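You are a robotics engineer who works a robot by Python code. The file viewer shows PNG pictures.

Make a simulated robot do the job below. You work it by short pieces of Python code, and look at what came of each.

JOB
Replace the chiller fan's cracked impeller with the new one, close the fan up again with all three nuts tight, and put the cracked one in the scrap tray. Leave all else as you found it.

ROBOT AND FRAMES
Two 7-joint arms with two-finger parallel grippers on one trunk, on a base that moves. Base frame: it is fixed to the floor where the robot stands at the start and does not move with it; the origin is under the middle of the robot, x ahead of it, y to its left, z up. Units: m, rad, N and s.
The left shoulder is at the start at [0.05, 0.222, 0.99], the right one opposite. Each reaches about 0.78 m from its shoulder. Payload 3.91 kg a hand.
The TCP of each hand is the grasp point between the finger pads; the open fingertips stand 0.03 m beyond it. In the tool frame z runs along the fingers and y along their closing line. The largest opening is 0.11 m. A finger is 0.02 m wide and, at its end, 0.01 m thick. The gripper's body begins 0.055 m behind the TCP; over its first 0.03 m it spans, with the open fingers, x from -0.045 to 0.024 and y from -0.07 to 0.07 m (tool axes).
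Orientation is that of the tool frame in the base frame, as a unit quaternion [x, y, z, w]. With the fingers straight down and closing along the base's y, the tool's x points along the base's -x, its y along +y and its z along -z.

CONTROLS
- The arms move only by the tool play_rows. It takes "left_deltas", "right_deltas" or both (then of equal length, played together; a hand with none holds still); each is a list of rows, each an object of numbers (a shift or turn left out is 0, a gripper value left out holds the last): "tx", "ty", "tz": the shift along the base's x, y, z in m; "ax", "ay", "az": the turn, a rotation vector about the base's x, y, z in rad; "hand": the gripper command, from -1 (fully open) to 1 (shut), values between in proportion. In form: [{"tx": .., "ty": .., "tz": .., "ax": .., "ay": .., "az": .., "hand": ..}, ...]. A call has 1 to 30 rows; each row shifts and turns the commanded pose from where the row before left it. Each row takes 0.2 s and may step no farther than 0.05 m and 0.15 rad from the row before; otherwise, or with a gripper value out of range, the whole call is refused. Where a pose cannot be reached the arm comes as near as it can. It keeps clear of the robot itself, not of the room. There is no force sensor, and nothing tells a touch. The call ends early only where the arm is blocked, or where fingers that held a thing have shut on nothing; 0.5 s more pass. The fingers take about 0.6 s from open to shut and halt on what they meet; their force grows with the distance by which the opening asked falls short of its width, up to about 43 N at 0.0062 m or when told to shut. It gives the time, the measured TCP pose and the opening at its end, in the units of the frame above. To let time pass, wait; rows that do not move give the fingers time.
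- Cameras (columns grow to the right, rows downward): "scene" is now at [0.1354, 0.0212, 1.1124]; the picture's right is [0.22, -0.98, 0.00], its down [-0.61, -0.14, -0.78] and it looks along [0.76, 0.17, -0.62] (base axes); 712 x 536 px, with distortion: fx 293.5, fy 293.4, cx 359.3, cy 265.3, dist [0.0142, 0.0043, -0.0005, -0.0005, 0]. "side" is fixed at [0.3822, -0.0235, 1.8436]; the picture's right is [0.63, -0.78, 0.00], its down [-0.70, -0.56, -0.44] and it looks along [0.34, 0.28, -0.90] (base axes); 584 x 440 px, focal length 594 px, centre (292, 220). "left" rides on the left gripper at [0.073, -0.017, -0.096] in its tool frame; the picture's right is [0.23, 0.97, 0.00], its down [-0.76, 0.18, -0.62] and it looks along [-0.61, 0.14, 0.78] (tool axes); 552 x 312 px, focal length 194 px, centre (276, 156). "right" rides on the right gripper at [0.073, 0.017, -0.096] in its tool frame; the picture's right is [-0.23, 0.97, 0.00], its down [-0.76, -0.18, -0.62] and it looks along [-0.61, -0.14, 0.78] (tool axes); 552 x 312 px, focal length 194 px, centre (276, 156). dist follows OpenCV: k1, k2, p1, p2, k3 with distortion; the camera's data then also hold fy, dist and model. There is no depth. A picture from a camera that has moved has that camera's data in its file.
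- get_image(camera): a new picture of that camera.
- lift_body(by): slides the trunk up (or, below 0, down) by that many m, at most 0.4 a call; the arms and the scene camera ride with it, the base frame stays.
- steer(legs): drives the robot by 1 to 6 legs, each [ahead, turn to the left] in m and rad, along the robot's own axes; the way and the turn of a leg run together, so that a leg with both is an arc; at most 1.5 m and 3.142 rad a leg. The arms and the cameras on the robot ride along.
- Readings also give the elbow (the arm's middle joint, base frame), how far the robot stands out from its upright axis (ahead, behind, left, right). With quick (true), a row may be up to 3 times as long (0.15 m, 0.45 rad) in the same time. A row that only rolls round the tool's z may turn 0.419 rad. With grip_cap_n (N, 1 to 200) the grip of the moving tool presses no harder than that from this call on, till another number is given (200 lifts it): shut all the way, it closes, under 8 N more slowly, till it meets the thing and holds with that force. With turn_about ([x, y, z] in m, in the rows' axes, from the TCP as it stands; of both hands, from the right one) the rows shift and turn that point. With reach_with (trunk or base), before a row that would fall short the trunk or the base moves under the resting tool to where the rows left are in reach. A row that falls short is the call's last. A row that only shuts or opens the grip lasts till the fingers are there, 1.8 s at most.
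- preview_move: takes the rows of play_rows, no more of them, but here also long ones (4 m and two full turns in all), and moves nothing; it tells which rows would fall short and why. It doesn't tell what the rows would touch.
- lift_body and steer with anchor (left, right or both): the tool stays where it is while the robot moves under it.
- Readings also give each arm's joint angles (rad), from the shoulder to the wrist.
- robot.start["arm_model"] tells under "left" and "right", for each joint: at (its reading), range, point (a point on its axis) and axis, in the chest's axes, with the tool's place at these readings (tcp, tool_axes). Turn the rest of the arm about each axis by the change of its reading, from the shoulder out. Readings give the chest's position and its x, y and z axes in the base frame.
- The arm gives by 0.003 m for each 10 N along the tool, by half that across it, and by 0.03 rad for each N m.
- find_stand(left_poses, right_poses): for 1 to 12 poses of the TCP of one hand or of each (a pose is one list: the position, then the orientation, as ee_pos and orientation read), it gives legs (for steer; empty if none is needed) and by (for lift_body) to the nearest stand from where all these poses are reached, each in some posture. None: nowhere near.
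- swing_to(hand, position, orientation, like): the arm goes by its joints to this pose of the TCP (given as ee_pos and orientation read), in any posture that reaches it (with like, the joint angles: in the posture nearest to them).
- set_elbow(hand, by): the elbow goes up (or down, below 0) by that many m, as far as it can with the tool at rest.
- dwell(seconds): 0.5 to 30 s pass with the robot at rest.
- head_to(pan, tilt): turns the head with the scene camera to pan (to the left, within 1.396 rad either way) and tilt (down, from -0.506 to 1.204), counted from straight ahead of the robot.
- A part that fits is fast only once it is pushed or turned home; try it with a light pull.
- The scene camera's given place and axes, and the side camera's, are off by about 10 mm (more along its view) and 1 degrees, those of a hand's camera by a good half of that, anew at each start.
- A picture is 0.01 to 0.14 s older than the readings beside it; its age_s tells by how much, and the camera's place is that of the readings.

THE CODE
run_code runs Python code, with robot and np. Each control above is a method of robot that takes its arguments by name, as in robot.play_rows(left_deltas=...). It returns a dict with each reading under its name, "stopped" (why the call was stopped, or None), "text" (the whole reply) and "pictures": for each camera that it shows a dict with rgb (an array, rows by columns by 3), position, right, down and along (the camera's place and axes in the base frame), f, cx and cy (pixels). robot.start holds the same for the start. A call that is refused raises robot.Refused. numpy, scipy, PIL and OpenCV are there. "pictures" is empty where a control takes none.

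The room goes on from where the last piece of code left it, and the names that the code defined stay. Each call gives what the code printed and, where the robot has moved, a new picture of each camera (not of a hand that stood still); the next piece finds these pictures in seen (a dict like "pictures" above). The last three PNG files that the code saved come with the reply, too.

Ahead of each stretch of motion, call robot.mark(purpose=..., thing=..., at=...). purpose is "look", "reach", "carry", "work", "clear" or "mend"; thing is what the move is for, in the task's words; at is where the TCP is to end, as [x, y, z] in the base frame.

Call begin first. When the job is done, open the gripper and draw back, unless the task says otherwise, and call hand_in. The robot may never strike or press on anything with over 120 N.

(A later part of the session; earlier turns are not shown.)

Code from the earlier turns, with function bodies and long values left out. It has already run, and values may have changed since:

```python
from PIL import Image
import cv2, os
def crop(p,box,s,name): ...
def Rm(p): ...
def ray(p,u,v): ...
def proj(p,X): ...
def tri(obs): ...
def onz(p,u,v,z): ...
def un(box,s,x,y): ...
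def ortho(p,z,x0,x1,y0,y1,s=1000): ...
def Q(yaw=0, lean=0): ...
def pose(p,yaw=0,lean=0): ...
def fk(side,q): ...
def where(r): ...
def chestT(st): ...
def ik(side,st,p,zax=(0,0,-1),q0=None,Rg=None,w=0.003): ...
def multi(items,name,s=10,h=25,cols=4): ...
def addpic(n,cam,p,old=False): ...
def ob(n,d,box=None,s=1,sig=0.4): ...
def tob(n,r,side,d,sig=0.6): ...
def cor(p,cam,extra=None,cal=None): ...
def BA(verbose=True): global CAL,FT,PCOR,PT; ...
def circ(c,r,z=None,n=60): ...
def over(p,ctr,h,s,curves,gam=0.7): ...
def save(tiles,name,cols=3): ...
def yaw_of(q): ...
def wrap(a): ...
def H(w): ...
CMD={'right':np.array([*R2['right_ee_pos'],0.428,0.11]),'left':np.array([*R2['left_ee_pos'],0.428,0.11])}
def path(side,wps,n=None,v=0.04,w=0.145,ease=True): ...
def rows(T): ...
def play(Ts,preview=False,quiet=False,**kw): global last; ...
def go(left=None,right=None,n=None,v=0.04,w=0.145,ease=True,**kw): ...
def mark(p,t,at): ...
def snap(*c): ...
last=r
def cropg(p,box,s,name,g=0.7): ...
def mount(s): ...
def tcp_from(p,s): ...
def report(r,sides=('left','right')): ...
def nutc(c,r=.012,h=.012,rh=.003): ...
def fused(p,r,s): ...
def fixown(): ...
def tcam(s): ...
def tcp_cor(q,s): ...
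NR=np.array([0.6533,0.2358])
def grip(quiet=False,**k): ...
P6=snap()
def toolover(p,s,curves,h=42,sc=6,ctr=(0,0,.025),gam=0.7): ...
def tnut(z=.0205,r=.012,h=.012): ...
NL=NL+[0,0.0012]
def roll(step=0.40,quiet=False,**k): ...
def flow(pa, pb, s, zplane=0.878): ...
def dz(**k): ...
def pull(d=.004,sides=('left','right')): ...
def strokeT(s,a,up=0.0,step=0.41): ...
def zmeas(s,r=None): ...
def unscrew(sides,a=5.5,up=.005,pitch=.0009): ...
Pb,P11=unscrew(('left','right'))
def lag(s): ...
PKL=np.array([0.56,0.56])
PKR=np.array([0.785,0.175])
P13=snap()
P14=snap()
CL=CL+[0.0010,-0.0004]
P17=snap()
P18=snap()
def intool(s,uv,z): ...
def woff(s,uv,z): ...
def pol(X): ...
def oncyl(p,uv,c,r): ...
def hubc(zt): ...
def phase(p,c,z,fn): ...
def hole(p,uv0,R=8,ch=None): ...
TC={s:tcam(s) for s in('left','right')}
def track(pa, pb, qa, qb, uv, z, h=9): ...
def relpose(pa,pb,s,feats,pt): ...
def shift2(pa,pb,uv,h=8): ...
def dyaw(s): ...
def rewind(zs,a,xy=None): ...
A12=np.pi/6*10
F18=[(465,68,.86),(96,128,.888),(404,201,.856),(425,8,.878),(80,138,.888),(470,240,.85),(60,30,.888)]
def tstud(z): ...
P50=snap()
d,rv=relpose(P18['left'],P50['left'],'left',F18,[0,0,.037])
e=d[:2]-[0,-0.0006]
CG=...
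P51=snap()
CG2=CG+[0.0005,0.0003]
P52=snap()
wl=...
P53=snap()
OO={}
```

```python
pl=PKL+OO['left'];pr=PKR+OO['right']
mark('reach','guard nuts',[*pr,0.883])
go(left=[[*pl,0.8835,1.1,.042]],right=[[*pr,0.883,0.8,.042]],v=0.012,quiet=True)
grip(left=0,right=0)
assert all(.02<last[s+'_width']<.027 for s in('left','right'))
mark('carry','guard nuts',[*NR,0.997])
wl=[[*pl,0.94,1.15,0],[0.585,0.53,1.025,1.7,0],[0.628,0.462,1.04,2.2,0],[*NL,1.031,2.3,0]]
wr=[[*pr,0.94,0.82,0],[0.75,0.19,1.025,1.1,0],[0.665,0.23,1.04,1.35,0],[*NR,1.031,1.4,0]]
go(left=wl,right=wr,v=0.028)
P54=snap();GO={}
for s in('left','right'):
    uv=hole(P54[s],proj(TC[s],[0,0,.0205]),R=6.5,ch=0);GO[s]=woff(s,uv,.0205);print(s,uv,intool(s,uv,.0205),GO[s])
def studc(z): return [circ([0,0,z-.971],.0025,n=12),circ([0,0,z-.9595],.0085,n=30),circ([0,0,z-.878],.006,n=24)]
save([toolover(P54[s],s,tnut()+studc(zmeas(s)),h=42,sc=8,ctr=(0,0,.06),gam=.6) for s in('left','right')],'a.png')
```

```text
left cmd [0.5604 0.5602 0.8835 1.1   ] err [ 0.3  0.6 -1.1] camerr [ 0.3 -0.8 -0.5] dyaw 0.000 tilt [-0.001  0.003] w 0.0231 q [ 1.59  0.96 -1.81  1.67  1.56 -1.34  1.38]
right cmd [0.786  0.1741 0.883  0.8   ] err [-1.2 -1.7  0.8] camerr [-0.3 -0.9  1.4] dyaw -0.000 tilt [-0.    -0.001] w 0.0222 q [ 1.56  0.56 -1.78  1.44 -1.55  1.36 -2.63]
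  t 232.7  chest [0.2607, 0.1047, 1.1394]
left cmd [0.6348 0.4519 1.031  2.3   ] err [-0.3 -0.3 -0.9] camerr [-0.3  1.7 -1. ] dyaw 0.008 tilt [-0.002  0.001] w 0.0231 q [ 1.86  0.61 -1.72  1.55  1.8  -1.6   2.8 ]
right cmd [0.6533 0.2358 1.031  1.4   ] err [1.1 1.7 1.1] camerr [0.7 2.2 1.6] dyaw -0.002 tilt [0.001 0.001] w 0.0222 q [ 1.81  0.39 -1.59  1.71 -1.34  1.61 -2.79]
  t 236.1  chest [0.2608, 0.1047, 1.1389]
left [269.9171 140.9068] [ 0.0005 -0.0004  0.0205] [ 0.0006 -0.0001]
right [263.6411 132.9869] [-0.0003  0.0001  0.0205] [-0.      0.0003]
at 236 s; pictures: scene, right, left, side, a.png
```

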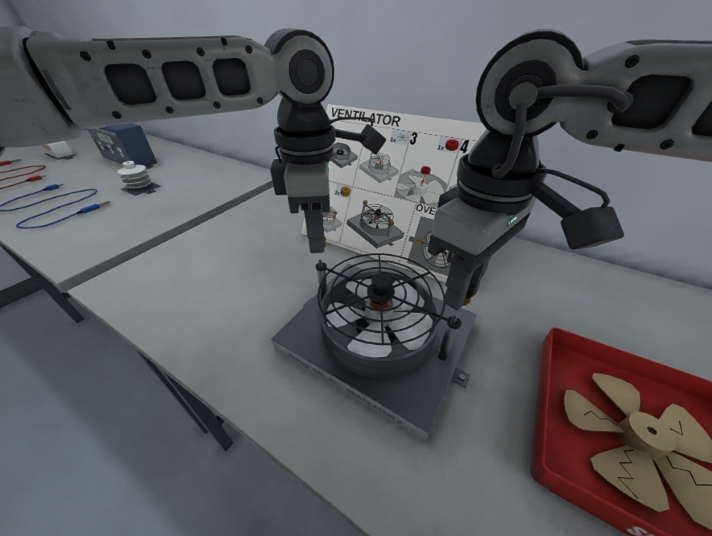

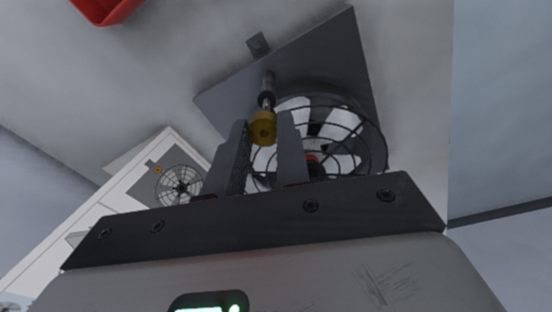

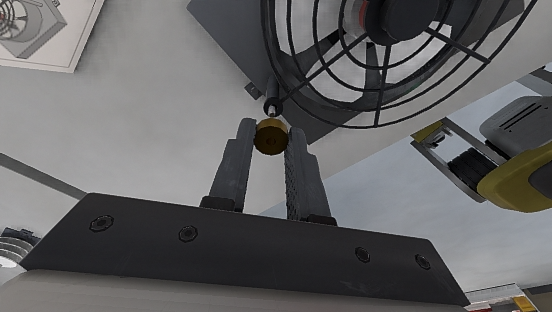

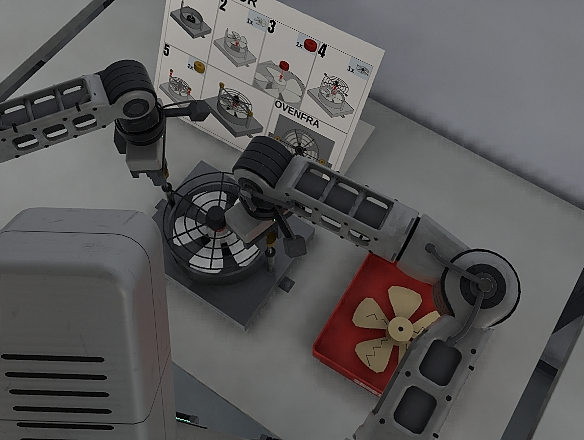

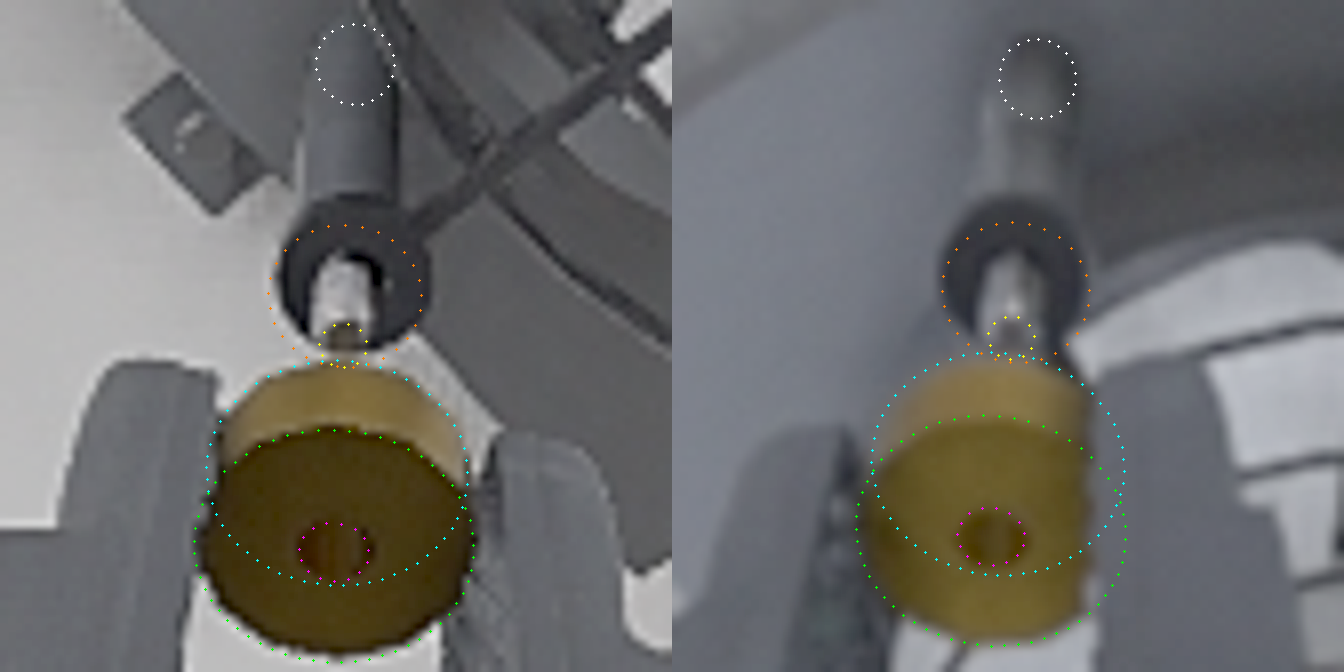

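```python
FN={'right':[(364,12,.878),(186,112,.878),(255,52,.853),(158,143,.856),(141,187,.895),(72,27,.888),(462,150,.85),(94,185,.85)],
    'left':[(175,12,.878),(46,78,.856),(246,99,.86),(15,20,.88),(210,58,.878),(390,170,.85)]}
def nutoff(Pp):
    out={}
    for s in('left','right'):
        d,rv=relpose(P11[s],Pp[s],s,FN[s],[0,0,.032])
        g=shift2(P11[s],Pp[s],tuple(np.round(proj(TC[s],[0,0,.024])).astype(int)),h=14)
        u0=proj(TC[s],[0,0,.0205]);print(s,d,rv,'grasp px',g,woff(s,u0+g[0],.0205));out[s]=d[:2]
    return out
e=nutoff(P54)
nl=NL-0.7*np.clip(e['left'],-.0015,.0015);nr=NR-0.7*np.clip(e['right'],-.0015,.0015)
go(left=[[*nl,1.0065,2.3,0]],right=[[*nr,1.0065,1.4,0]],v=0.01)
P55=snap();e=nutoff(P55)
save([toolover(Pp[s],s,tnut()+studc(z),h=36,sc=7,ctr=(0,0,.035),gam=.6) for Pp,z in((P55,1.0065),(P11,.9955)) for s in('left','right')],'a.png',2)
```

```text
match [np.float64(0.1), np.float64(0.19), np.float64(0.13), np.float64(0.32), np.float64(0.07), np.float64(0.28)]
rms px 0.1550666379193464
left [-0.001   0.0001  0.035 ] [ 0.0017 -0.0009  0.0048] grasp px (array([ 0.19, -0.85]), 0.2) [ 0.0005 -0.0005]
match [np.float64(0.11), np.float64(0.13), np.float64(0.28), np.float64(0.17), np.float64(0.23), np.float64(0.11), np.float64(0.55), np.float64(0.19)]
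rms px 0.4605123075169649
right [0.0003 0.0012 0.0365] [ 0.0036  0.0005 -0.0039] grasp px (array([-0.15, -1.59]), 0.72) [-0.0005 -0.0012]
left cmd [0.6355 0.4518 1.0065 2.3   ] err [-0.9  1.6  0.5] camerr [-0.4  1.   0.1] dyaw 0.005 tilt [-0.001 -0.001] w 0.0231 q [ 1.82  0.62 -1.73  1.56  1.77 -1.55  2.8 ]
right cmd [0.6531 0.235  1.0065 1.4   ] err [ 1.4  1.7 -0.5] camerr [-0.   1.8 -0.1] dyaw -0.001 tilt [ 0. -0.] w 0.0222 q [ 1.77  0.4  -1.62  1.74 -1.39  1.57 -2.78]
  t 237.5  chest [0.2608, 0.1047, 1.1389]
match [np.float64(0.08), np.float64(0.13), np.float64(0.13), np.float64(0.17), np.float64(0.07), np.float64(0.28)]
rms px 1.3512919654705617
left [0.0004 0.0011 0.0113] [0.0012 0.001  0.0053] grasp px (array([ 0.18, -0.88]), 0.13) [ 0.0005 -0.0005]
match [np.float64(0.09), np.float64(0.1), np.float64(0.29), np.float64(0.16), np.float64(0.12), np.float64(0.06), np.float64(0.49), np.float64(0.09)]
rms px 0.19197291266542482
right [-0.0003  0.0005  0.0114] [ 0.0028  0.0009 -0.0056] grasp px (array([ 0.07, -1.83]), 0.52) [-0.0007 -0.0014]
at 238 s; pictures: scene, right, left, side, a.png
```

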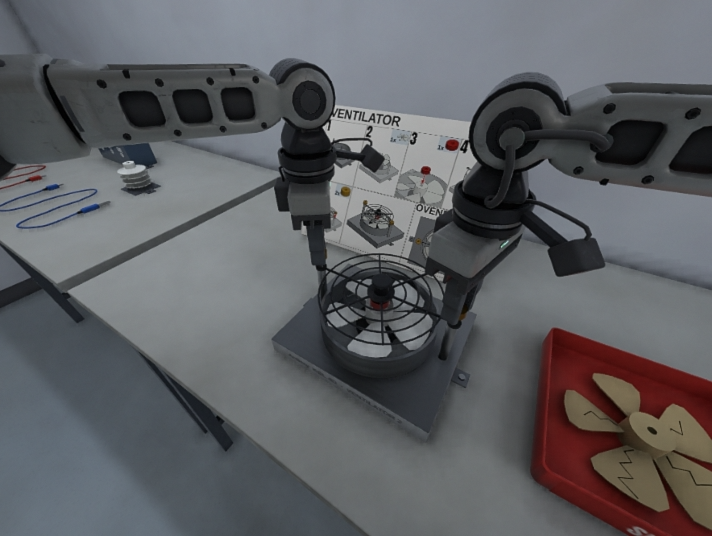

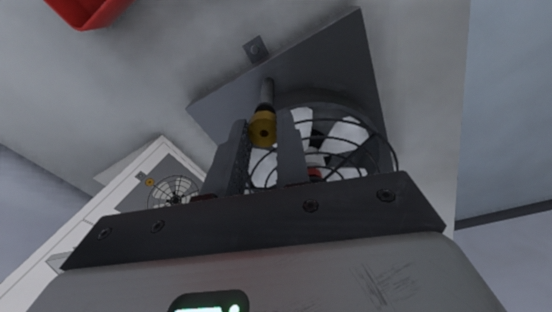

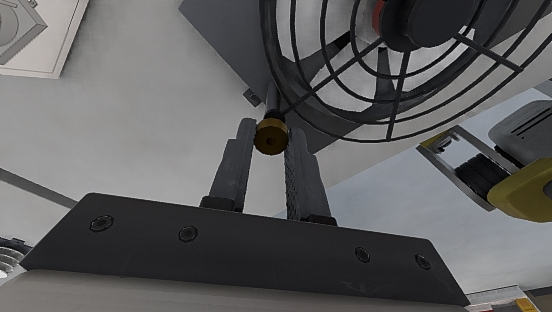

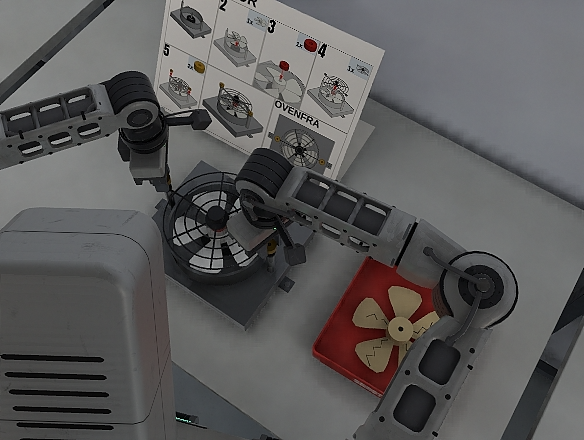

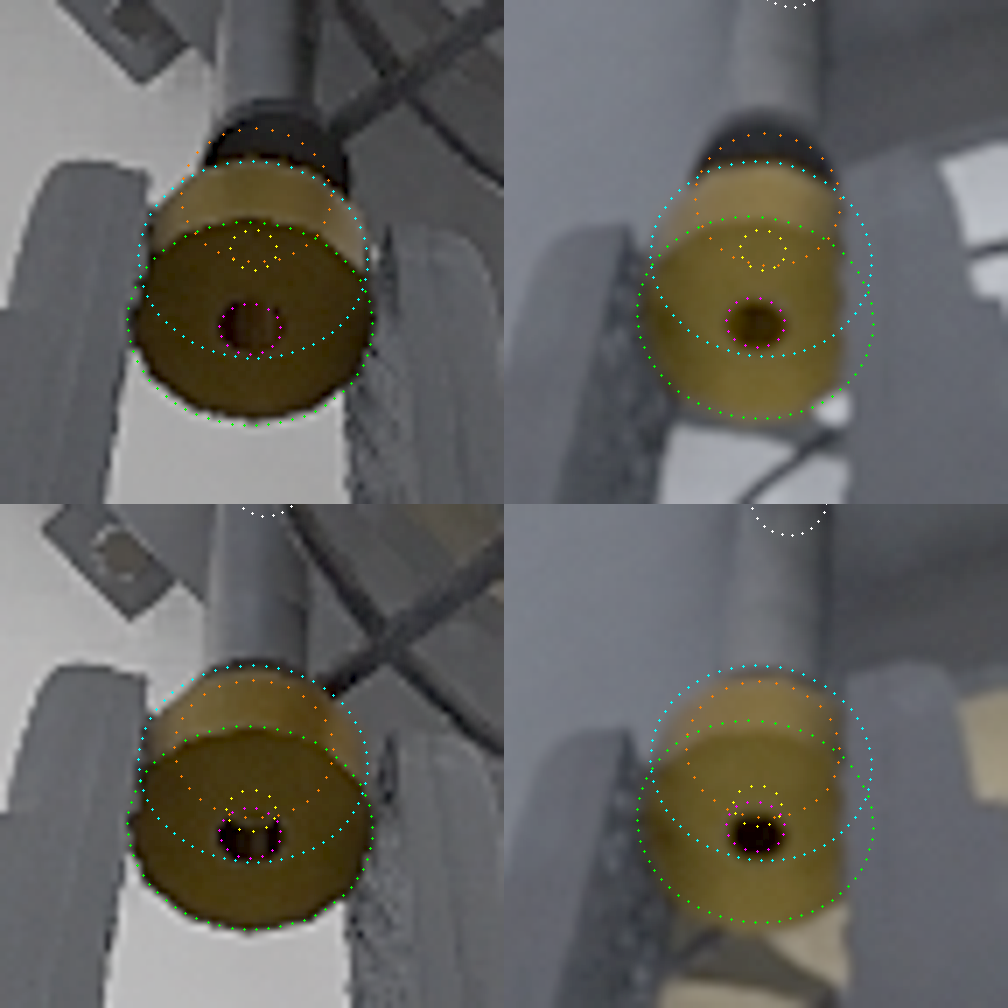

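```python
nl=nl+[-0.0005,-0.0007];nr=nr+[0.0002,0]
go(left=[[*nl,1.0055,2.3,0],[*nl,0.9985,2.3,0]],right=[[*nr,1.0055,1.4,0],[*nr,0.9985,1.4,0]],v=0.0025)
P56=snap();e=nutoff(P56)
if max(lag('left'),lag('right'))<0.002:
    go(left=[[*NL,0.9942,2.3,0]],right=[[*((NR+nr)/2),0.9945,1.4,0]],n=2)
P57=snap();e=nutoff(P57)
save([toolover(Pp[s],s,tnut(),h=30,sc=8,gam=.6) for Pp in(P56,P57) for s in('left','right')],'a.png',2)
```

```text
left cmd [0.635  0.4511 0.9985 2.3   ] err [1.5 0.4 0. ] camerr [ 0.7  0.1 -0.2] dyaw 0.005 tilt [-0.001  0.002] w 0.023 q [ 1.8   0.62 -1.74  1.57  1.76 -1.54  2.81]
right cmd [0.6533 0.235  0.9985 1.4   ] err [ 1.2  0.7 -0.4] camerr [0.9 0.8 0.8] dyaw -0.005 tilt [0.002 0.001] w 0.0222 q [ 1.75  0.4  -1.63  1.75 -1.41  1.56 -2.77]
  t 239.0  chest [0.2609, 0.1051, 1.1389]
match [np.float64(0.07), np.float64(0.14), np.float64(0.11), np.float64(0.11), np.float64(0.09), np.float64(0.19)]
rms px 0.20489373208874753
left [ 0.0003 -0.0004  0.0036] [0.0049 0.0025 0.005 ] grasp px (array([ 0.13, -0.63]), 0.11) [ 0.0004 -0.0004]
match [np.float64(0.06), np.float64(0.07), np.float64(0.24), np.float64(0.11), np.float64(0.09), np.float64(0.04), np.float64(0.44), np.float64(0.07)]
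rms px 0.0757303673147757
right [-0.0003 -0.0002  0.0032] [ 0.0035 -0.0015 -0.0072] grasp px (array([ 0.09, -1.89]), 0.55) [-0.0007 -0.0014]
left cmd [0.6348 0.4519 0.9942 2.3   ] err [ 0.5 -1.4  2.8] camerr [1.1 0.4 2.1] dyaw 0.002 tilt [-0.001  0.001] w 0.0226 q [ 1.8   0.62 -1.74  1.57  1.75 -1.54  2.8 ]
right cmd [0.6533 0.2354 0.9945 1.4   ] err [-0.   0.9  4.2] camerr [-0.   1.9  3.7] dyaw -0.004 tilt [0.004 0.002] w 0.0222 q [ 1.75  0.4  -1.63  1.75 -1.41  1.56 -2.77]
  t 239.7  chest [0.2602, 0.1044, 1.1392]
match [np.float64(0.06), np.float64(0.14), np.float64(0.09), np.float64(0.09), np.float64(0.06), np.float64(0.17)]
rms px 0.23087080473501492
left [ 0.0003 -0.      0.0015] [0.0027 0.0019 0.0004] grasp px (array([ 0.12, -0.34]), 0.19) [ 0.0002 -0.0002]
match [np.float64(0.06), np.float64(0.08), np.float64(0.25), np.float64(0.11), np.float64(0.09), np.float64(0.05), np.float64(0.42), np.float64(0.06)]
rms px 0.1392453755729289
right [0.0001 0.0001 0.0024] [ 0.0052 -0.0031 -0.0082] grasp px (array([ 0.11, -1.85]), 0.55) [-0.0007 -0.0014]
at 240 s; pictures: scene, right, left, side, a.png
```

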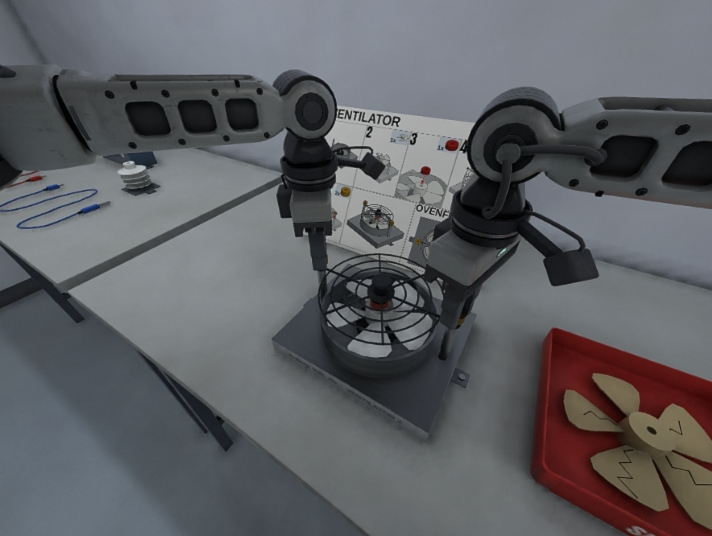

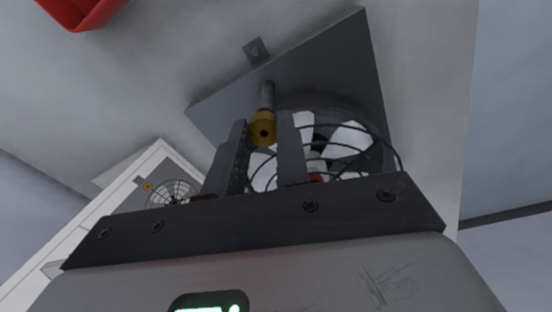

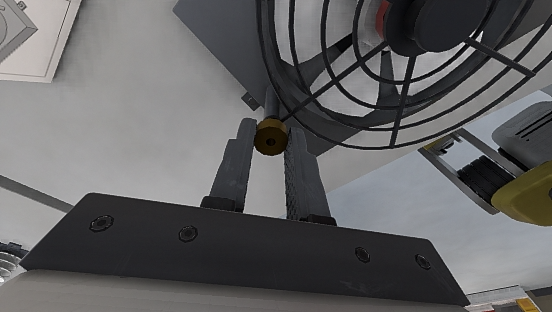

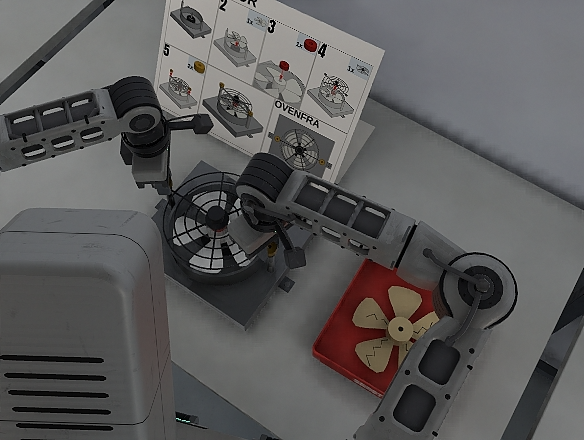

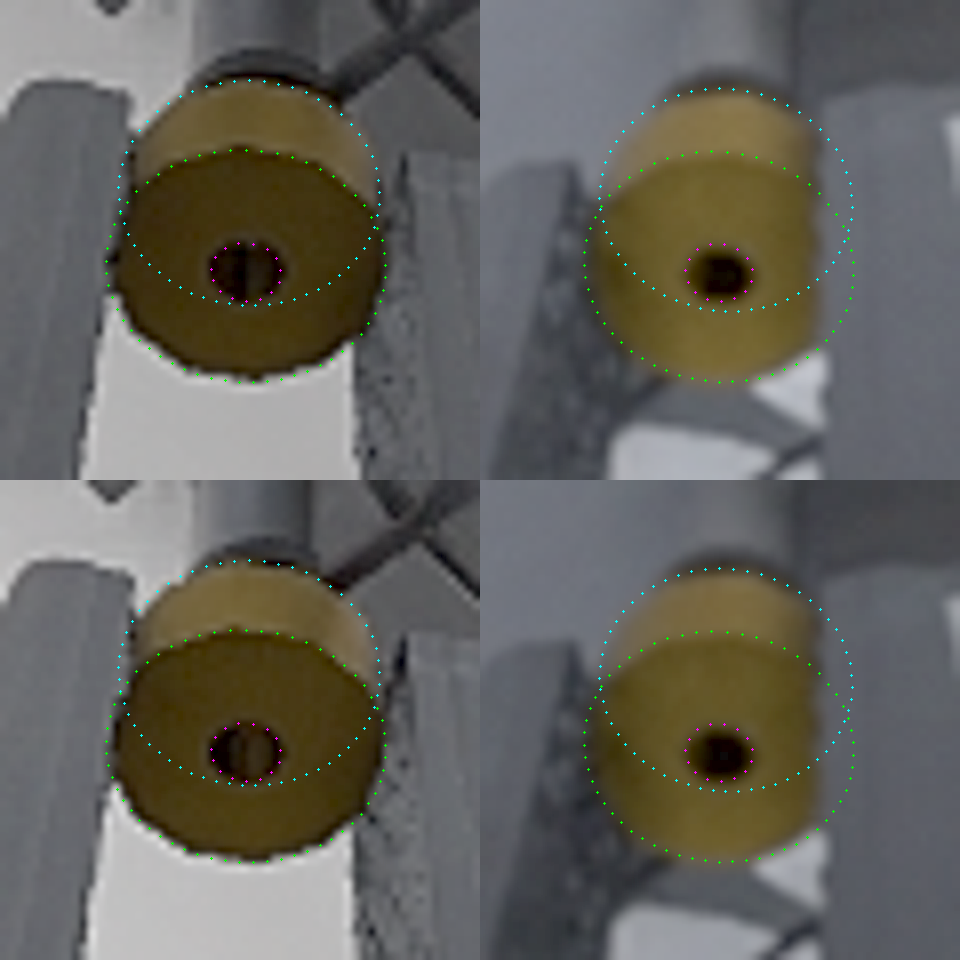

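```python
mark('work','guard nuts',[*NR,0.993])
play({'left':strokeT('left',-5.5,0.0055),'right':strokeT('right',-5.5,0.0062)})
P58=snap();print(lag('left'),lag('right'))
save([toolover(Pp[s],s,tnut(),h=30,sc=8,gam=.6) for Pp in(P58,) for s in('left','right')],'a.png',2)
```

```text
left cmd [ 0.6348  0.4519  0.9997 -3.2   ] err [ 1.3 -1.2 -2.8] camerr [ 1.5 -0.7 -3.3] dyaw 0.004 tilt [-0.002 -0.004] w 0.0222 q [ 1.66  0.63 -1.54  1.58  1.64 -1.65 -2.68]
right cmd [ 0.6533  0.2354  1.0007 -4.1   ] err [ 1.9 -0.2 -4.3] camerr [ 1.1  0.3 -3. ] dyaw 0.001 tilt [ 0.006 -0.001] w 0.0222 q [ 2.12  0.3  -2.07  1.76 -1.09  1.2   2.61]
  t 243.1  chest [0.2619, 0.1064, 1.1409]
-0.0030584409403787705 -0.0036488569301411644
at 243 s; pictures: scene, right, left, side, a.png
```

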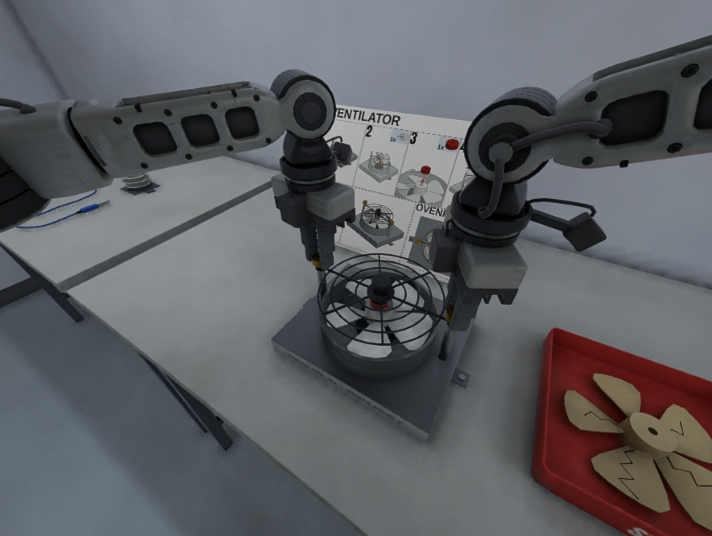

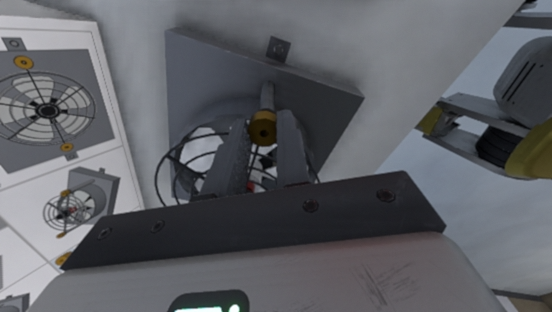

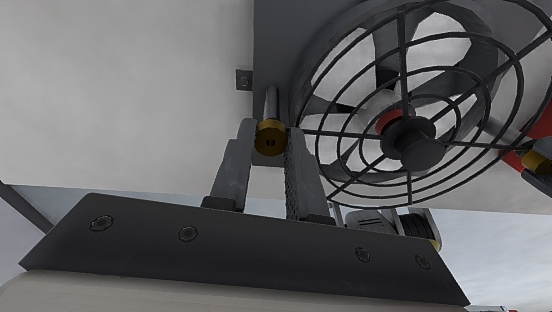

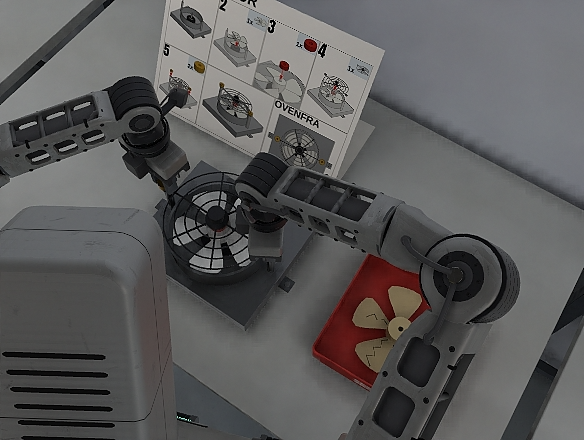

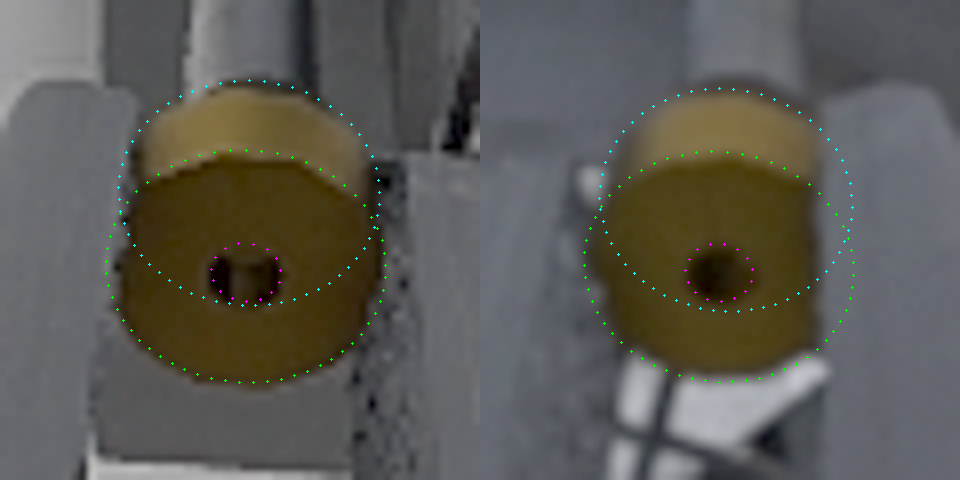

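```python
WO=0.036;TOT=5.5;h4=[]
for z in(0.9959,0.9951,0.9942):
    pb=rewind({'left':z-.0002,'right':z+.0003},A12,{'left':NL,'right':NR})
    roll(left=-A12,right=-A12);TOT+=A12;pe=snap();h4.append((pb,pe))
    if max(dyaw('right'),dyaw('left'))>0.014: break
print(TOT)
save([toolover(h[1][s],s,tnut(),h=28,sc=6,gam=.6) for s in('left','right') for h in h4+[(0,P6)]],'a.png',len(h4)+1)
```

```text
left cmd [ 0.6348  0.4519  0.9957 -3.2   ] err [ 2.2 -0.6 -0.8] camerr [ 0.6  0.1 -1.6] dyaw 0.001 tilt [ 0.001 -0.003] w 0.0234 q [ 1.66  0.63 -1.56  1.57  1.65 -1.64 -2.68]
right cmd [ 0.6533  0.2358  0.9962 -4.1   ] err [ 1.2  0.2 -0.3] camerr [ 1.3 -1.2  0.1] dyaw -0.003 tilt [0.002 0.001] w 0.0237 q [ 2.11  0.31 -2.06  1.75 -1.1   1.21  2.62]
  t 251.5  chest [0.2623, 0.1048, 1.1389]
left cmd [ 0.6348  0.4519  0.9949 -3.2   ] err [-0.9  0.6 -0.2] camerr [-1.2  0.5 -0.1] dyaw 0.001 tilt [-0.003  0.001] w 0.0237 q [ 1.67  0.63 -1.56  1.58  1.65 -1.64 -2.68]
right cmd [ 0.6533  0.2358  0.9954 -4.1   ] err [ 1.7  0.3 -0.7] camerr [ 1.3 -0.  -0.1] dyaw -0.007 tilt [ 0.009 -0.002] w 0.0237 q [ 2.1   0.31 -2.06  1.75 -1.11  1.22  2.63]
  t 259.8  chest [0.2611, 0.1059, 1.1392]
left cmd [ 0.6348  0.4519  0.994  -3.2   ] err [-1.  -0.8 -1.3] camerr [-1.   0.5 -0.6] dyaw 0.001 tilt [-0.008 -0.   ] w 0.0222 q [ 1.66  0.63 -1.55  1.57  1.64 -1.64 -2.68]
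right cmd [ 0.6533  0.2358  0.9945 -4.1   ] err [ 1.8 -1.1 -0.5] camerr [-0.  -0.3 -1. ] dyaw -0.007 tilt [ 0.004 -0.001] w 0.0222 q [ 2.1   0.31 -2.06  1.75 -1.11  1.21  2.62]
  t 268.0  chest [0.2613, 0.1056, 1.1414]
21.207963267948962
at 268 s; pictures: scene, right, left, side, a.png
```

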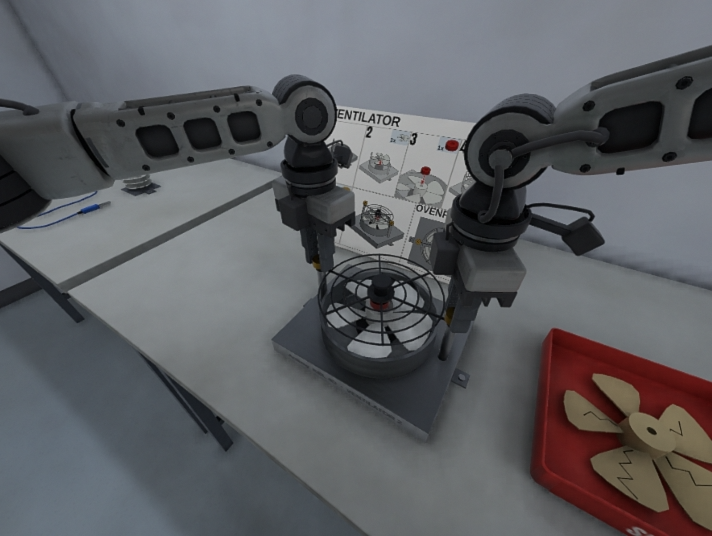

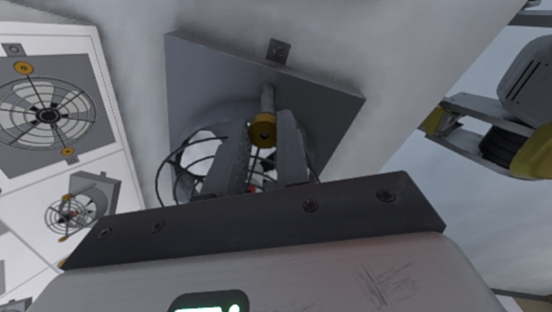

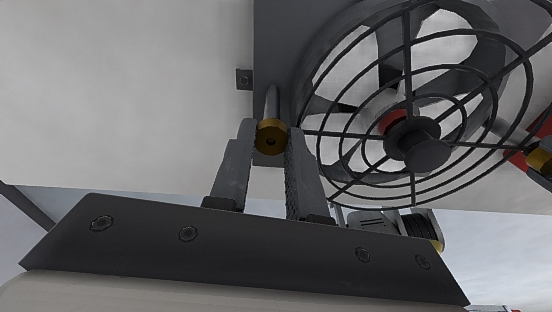

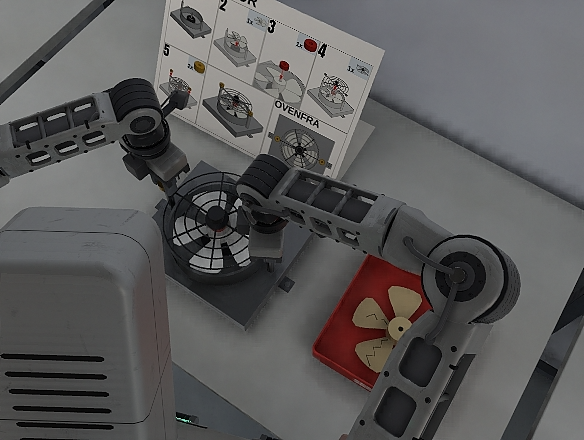

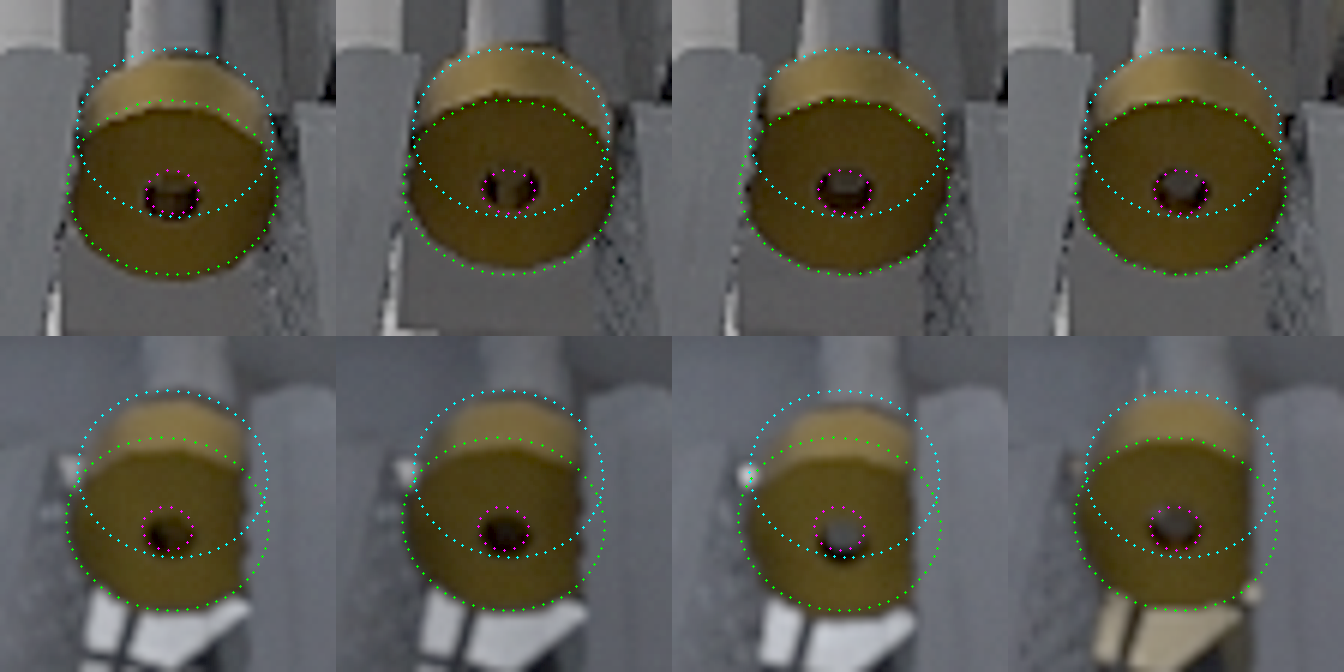

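```python
pb=rewind({'left':0.9932,'right':0.9940},A12,{'left':NL,'right':NR})
roll(left=-3.8,right=-3.8);TOT+=3.8;h5=[snap()]
def dy2(s): return (dyaw(s)+wrap(yaw_of(last[s+'_orientation'])-CMD[s][3]))/2
B={s:dy2(s) for s in('left','right')};print(TOT,B)
play({s:CMD[s]+np.outer([0,.3,.55,.78,1],[0,0,0,-.7,0]) for s in('left','right')});TOT+=.7;h5.append(snap())
print(TOT,{s:dy2(s)-B[s] for s in B})
save([toolover(h[s],s,[],h=26,sc=8,gam=.6) for s in('left','right') for h in h5+[P6]],'a.png',3)
```

```text
left cmd [ 0.6348  0.4519  0.9932 -1.764 ] err [ 1.1 -1.4 -1. ] camerr [-0.3 -1.6 -0.7] dyaw 0.001 tilt [-0.    -0.004] w 0.0233 q [ 1.67  0.63 -1.57  1.58  1.66 -1.62 -1.24]
right cmd [ 0.6533  0.2358  0.994  -2.664 ] err [ 2.4  1.6 -0.1] camerr [ 1.1  1.5 -0.5] dyaw -0.006 tilt [0.006 0.004] w 0.0231 q [ 1.96  0.36 -1.89  1.75 -1.24  1.34  1.25]
  t 275.5  chest [0.2608, 0.1055, 1.1387]
25.007963267948963 {'left': np.float64(0.0006233367180978888), 'right': np.float64(-0.004435038855810536)}
left cmd [ 0.6348  0.4519  0.9932 -2.464 ] err [ 0.  -1.4 -1.3] camerr [-0.4 -2.  -0.3] dyaw 0.013 tilt [-0.003 -0.004] w 0.0238 q [ 1.66  0.63 -1.56  1.58  1.65 -1.63 -1.93]
right cmd [ 0.6533  0.2358  0.994  -3.364 ] err [0.7 0.8 0.4] camerr [-0.6  0.2 -0.6] dyaw 0.008 tilt [0.004 0.   ] w 0.0238 q [ 2.01  0.35 -1.95  1.75 -1.19  1.3   1.92]
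  t 276.6  chest [0.2605, 0.1054, 1.1385]
25.707963267948962 {'left': np.float64(0.013027945128572638), 'right': np.float64(0.013292406201958595)}
at 277 s; pictures: scene, right, left, side, a.png
```

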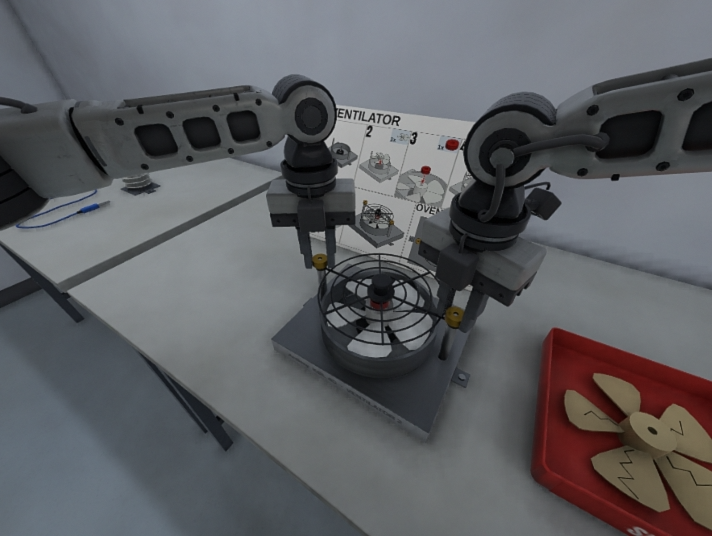

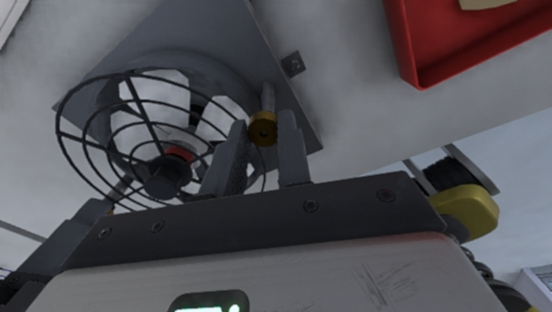

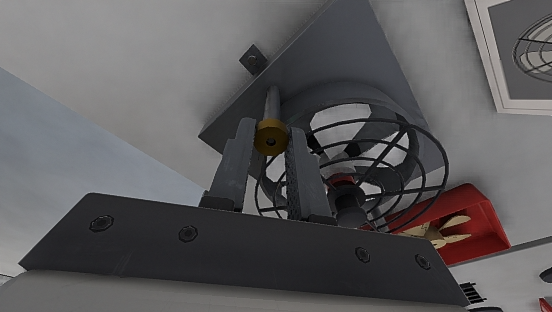

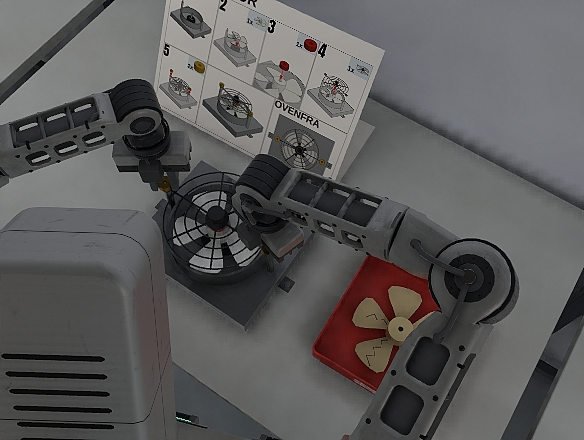

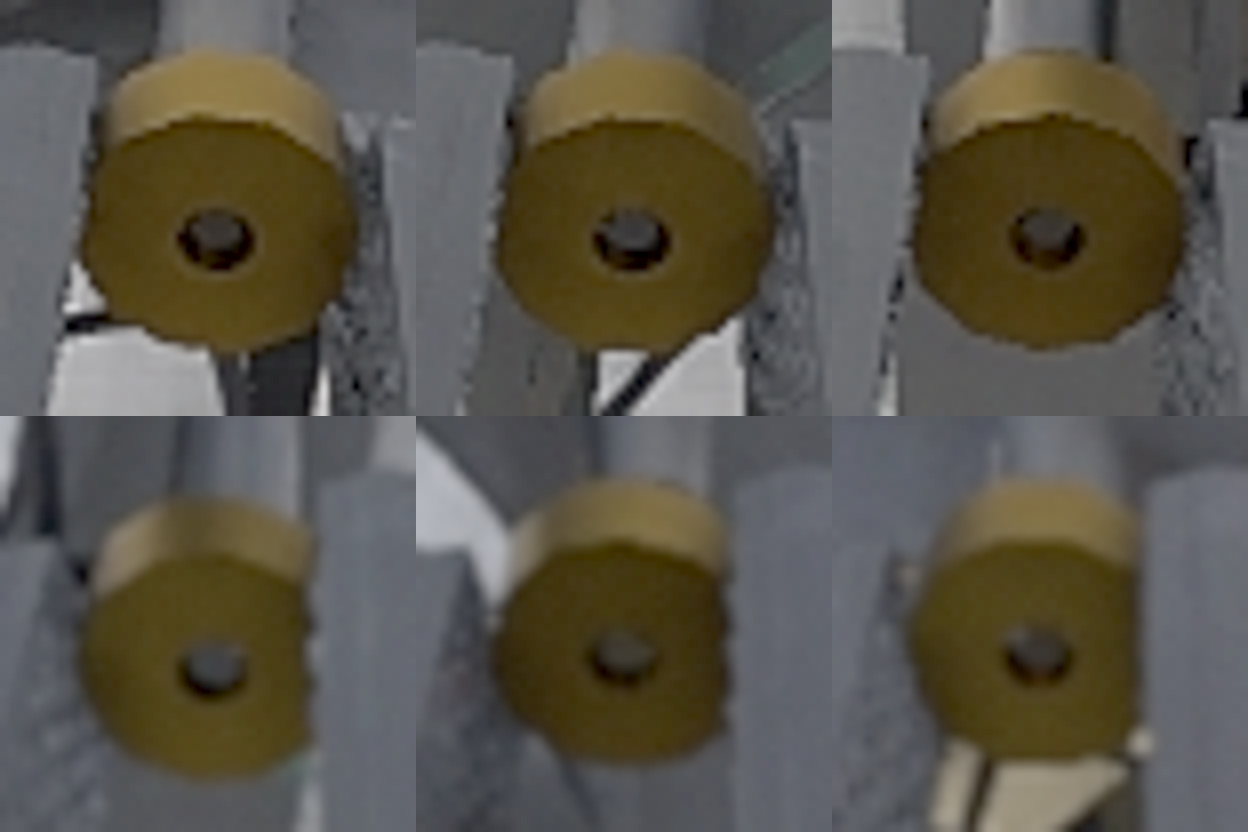

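```python
play({s:CMD[s]+np.outer([0,.5,1],[0,0,0,-.22,0]) for s in('left','right')});TOT+=.22;h5.append(snap())
print(TOT,{s:dy2(s)-B[s] for s in B})
def facet(p,s):
    # rectified top face of the nut
    xs=np.linspace(.017,-.017,340);Y,X=np.meshgrid(-xs,xs)
    uv=proj(TC[s],np.c_[X.ravel(),Y.ravel(),np.full(X.size,.0205)]).reshape(340,340,2).astype(np.float32)
    a=cv2.remap(p['rgb'],uv[...,0],uv[...,1],cv2.INTER_CUBIC);return (255*(a/255)**.55).astype(np.uint8)
save([facet(h[s],s) for s in('left','right') for h in h5],'a.png',3)
```

```text
left cmd [ 0.6348  0.4519  0.9932 -2.684 ] err [ 0.4 -0.9 -1.2] camerr [-0.1  0.2 -2. ] dyaw 0.008 tilt [-0.001  0.001] w 0.0236 q [ 1.66  0.63 -1.55  1.58  1.64 -1.64 -2.15]
right cmd [ 0.6533  0.2358  0.994  -3.584 ] err [ 0.2  1.6 -0.3] camerr [-0.7  1.4 -0.4] dyaw -0.001 tilt [-0.004  0.004] w 0.0232 q [ 2.04  0.34 -1.98  1.75 -1.16  1.27  2.13]
  t 277.7  chest [0.2606, 0.1058, 1.1382]
25.92796326794896 {'left': np.float64(0.006762053781544042), 'right': np.float64(0.006217788440573191)}
at 278 s; pictures: scene, right, left, side, a.png
```

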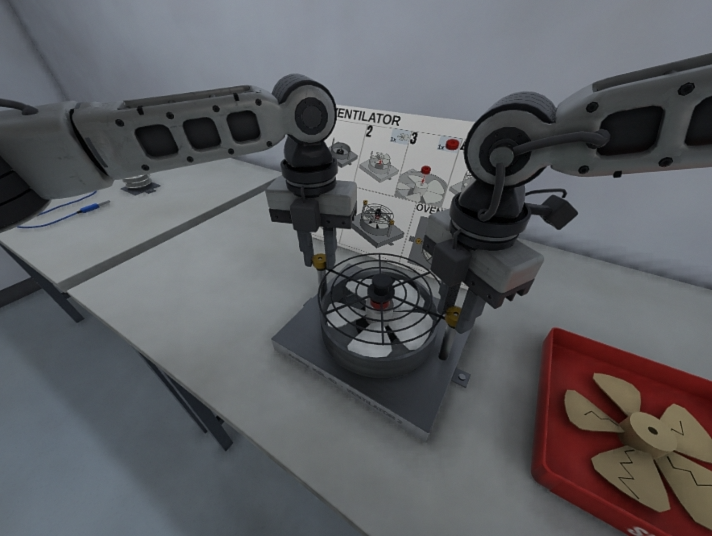

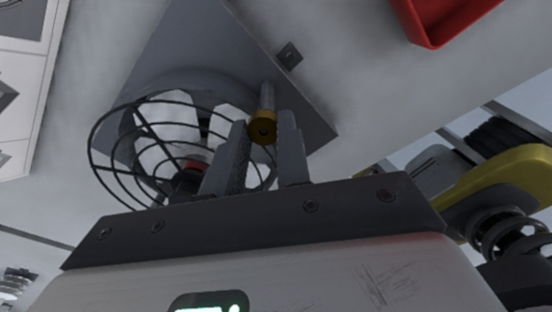

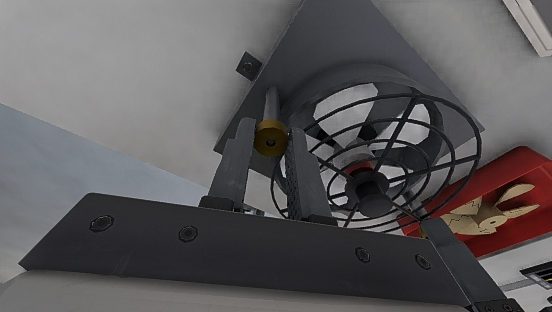

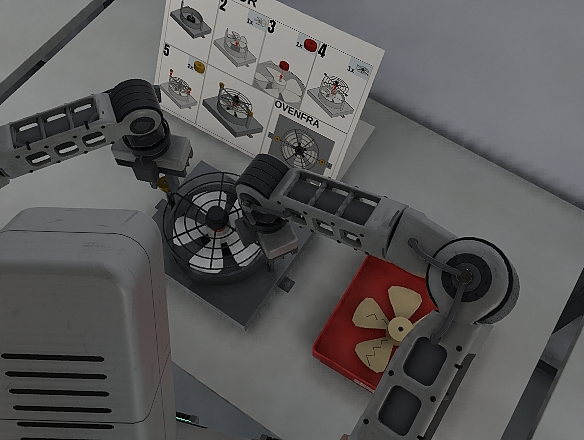

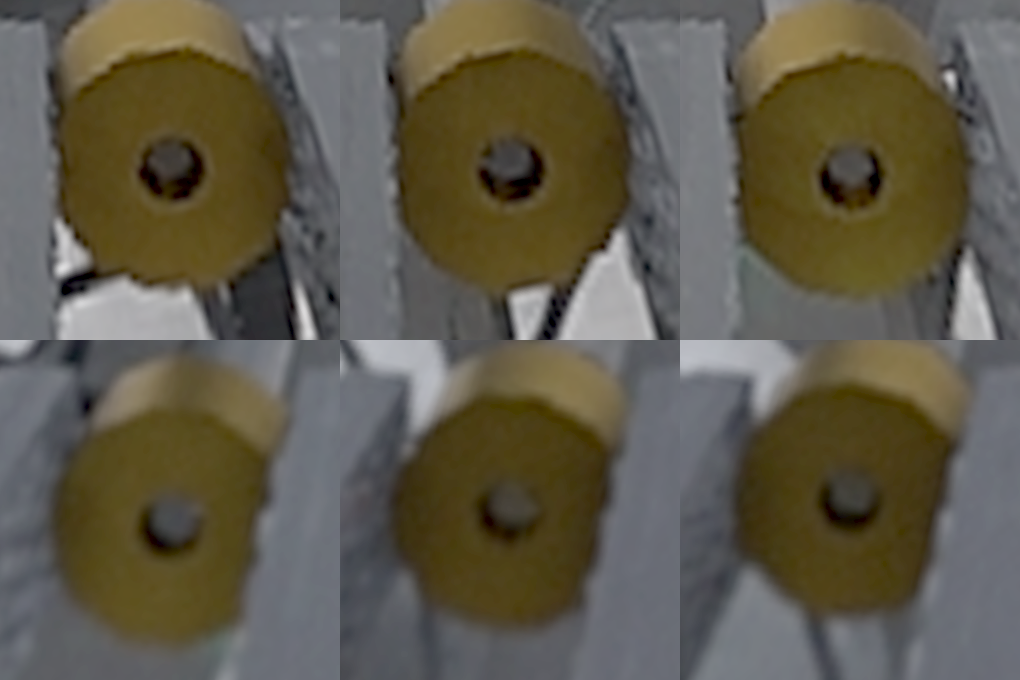

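```python
play({s:CMD[s]+np.outer([0,.5,1],[0,0,0,-.2,0]) for s in('left','right')});TOT+=.2;h5.append(snap())
print(TOT,{s:dy2(s)-B[s] for s in B})
save([facet(h[s],s) for s in('left','right') for h in h5],'a.png',4)
```

```text
left cmd [ 0.6348  0.4519  0.9932 -2.884 ] err [-0.5 -0.2 -0.8] camerr [-0.7 -0.3 -1.4] dyaw 0.008 tilt [-0.003 -0.001] w 0.0228 q [ 1.67  0.63 -1.57  1.58  1.66 -1.63 -2.36]
right cmd [ 0.6533  0.2358  0.994  -3.784 ] err [-0.3  2.5 -0.6] camerr [-1.3  1.8 -0.2] dyaw 0.008 tilt [0.002 0.001] w 0.0225 q [ 2.06  0.33 -2.    1.75 -1.15  1.25  2.32]
  t 278.5  chest [0.2605, 0.105, 1.1391]
26.12796326794896 {'left': np.float64(0.00516609126297185), 'right': np.float64(0.012154918114436253)}
at 279 s; pictures: scene, right, left, side, a.png
```

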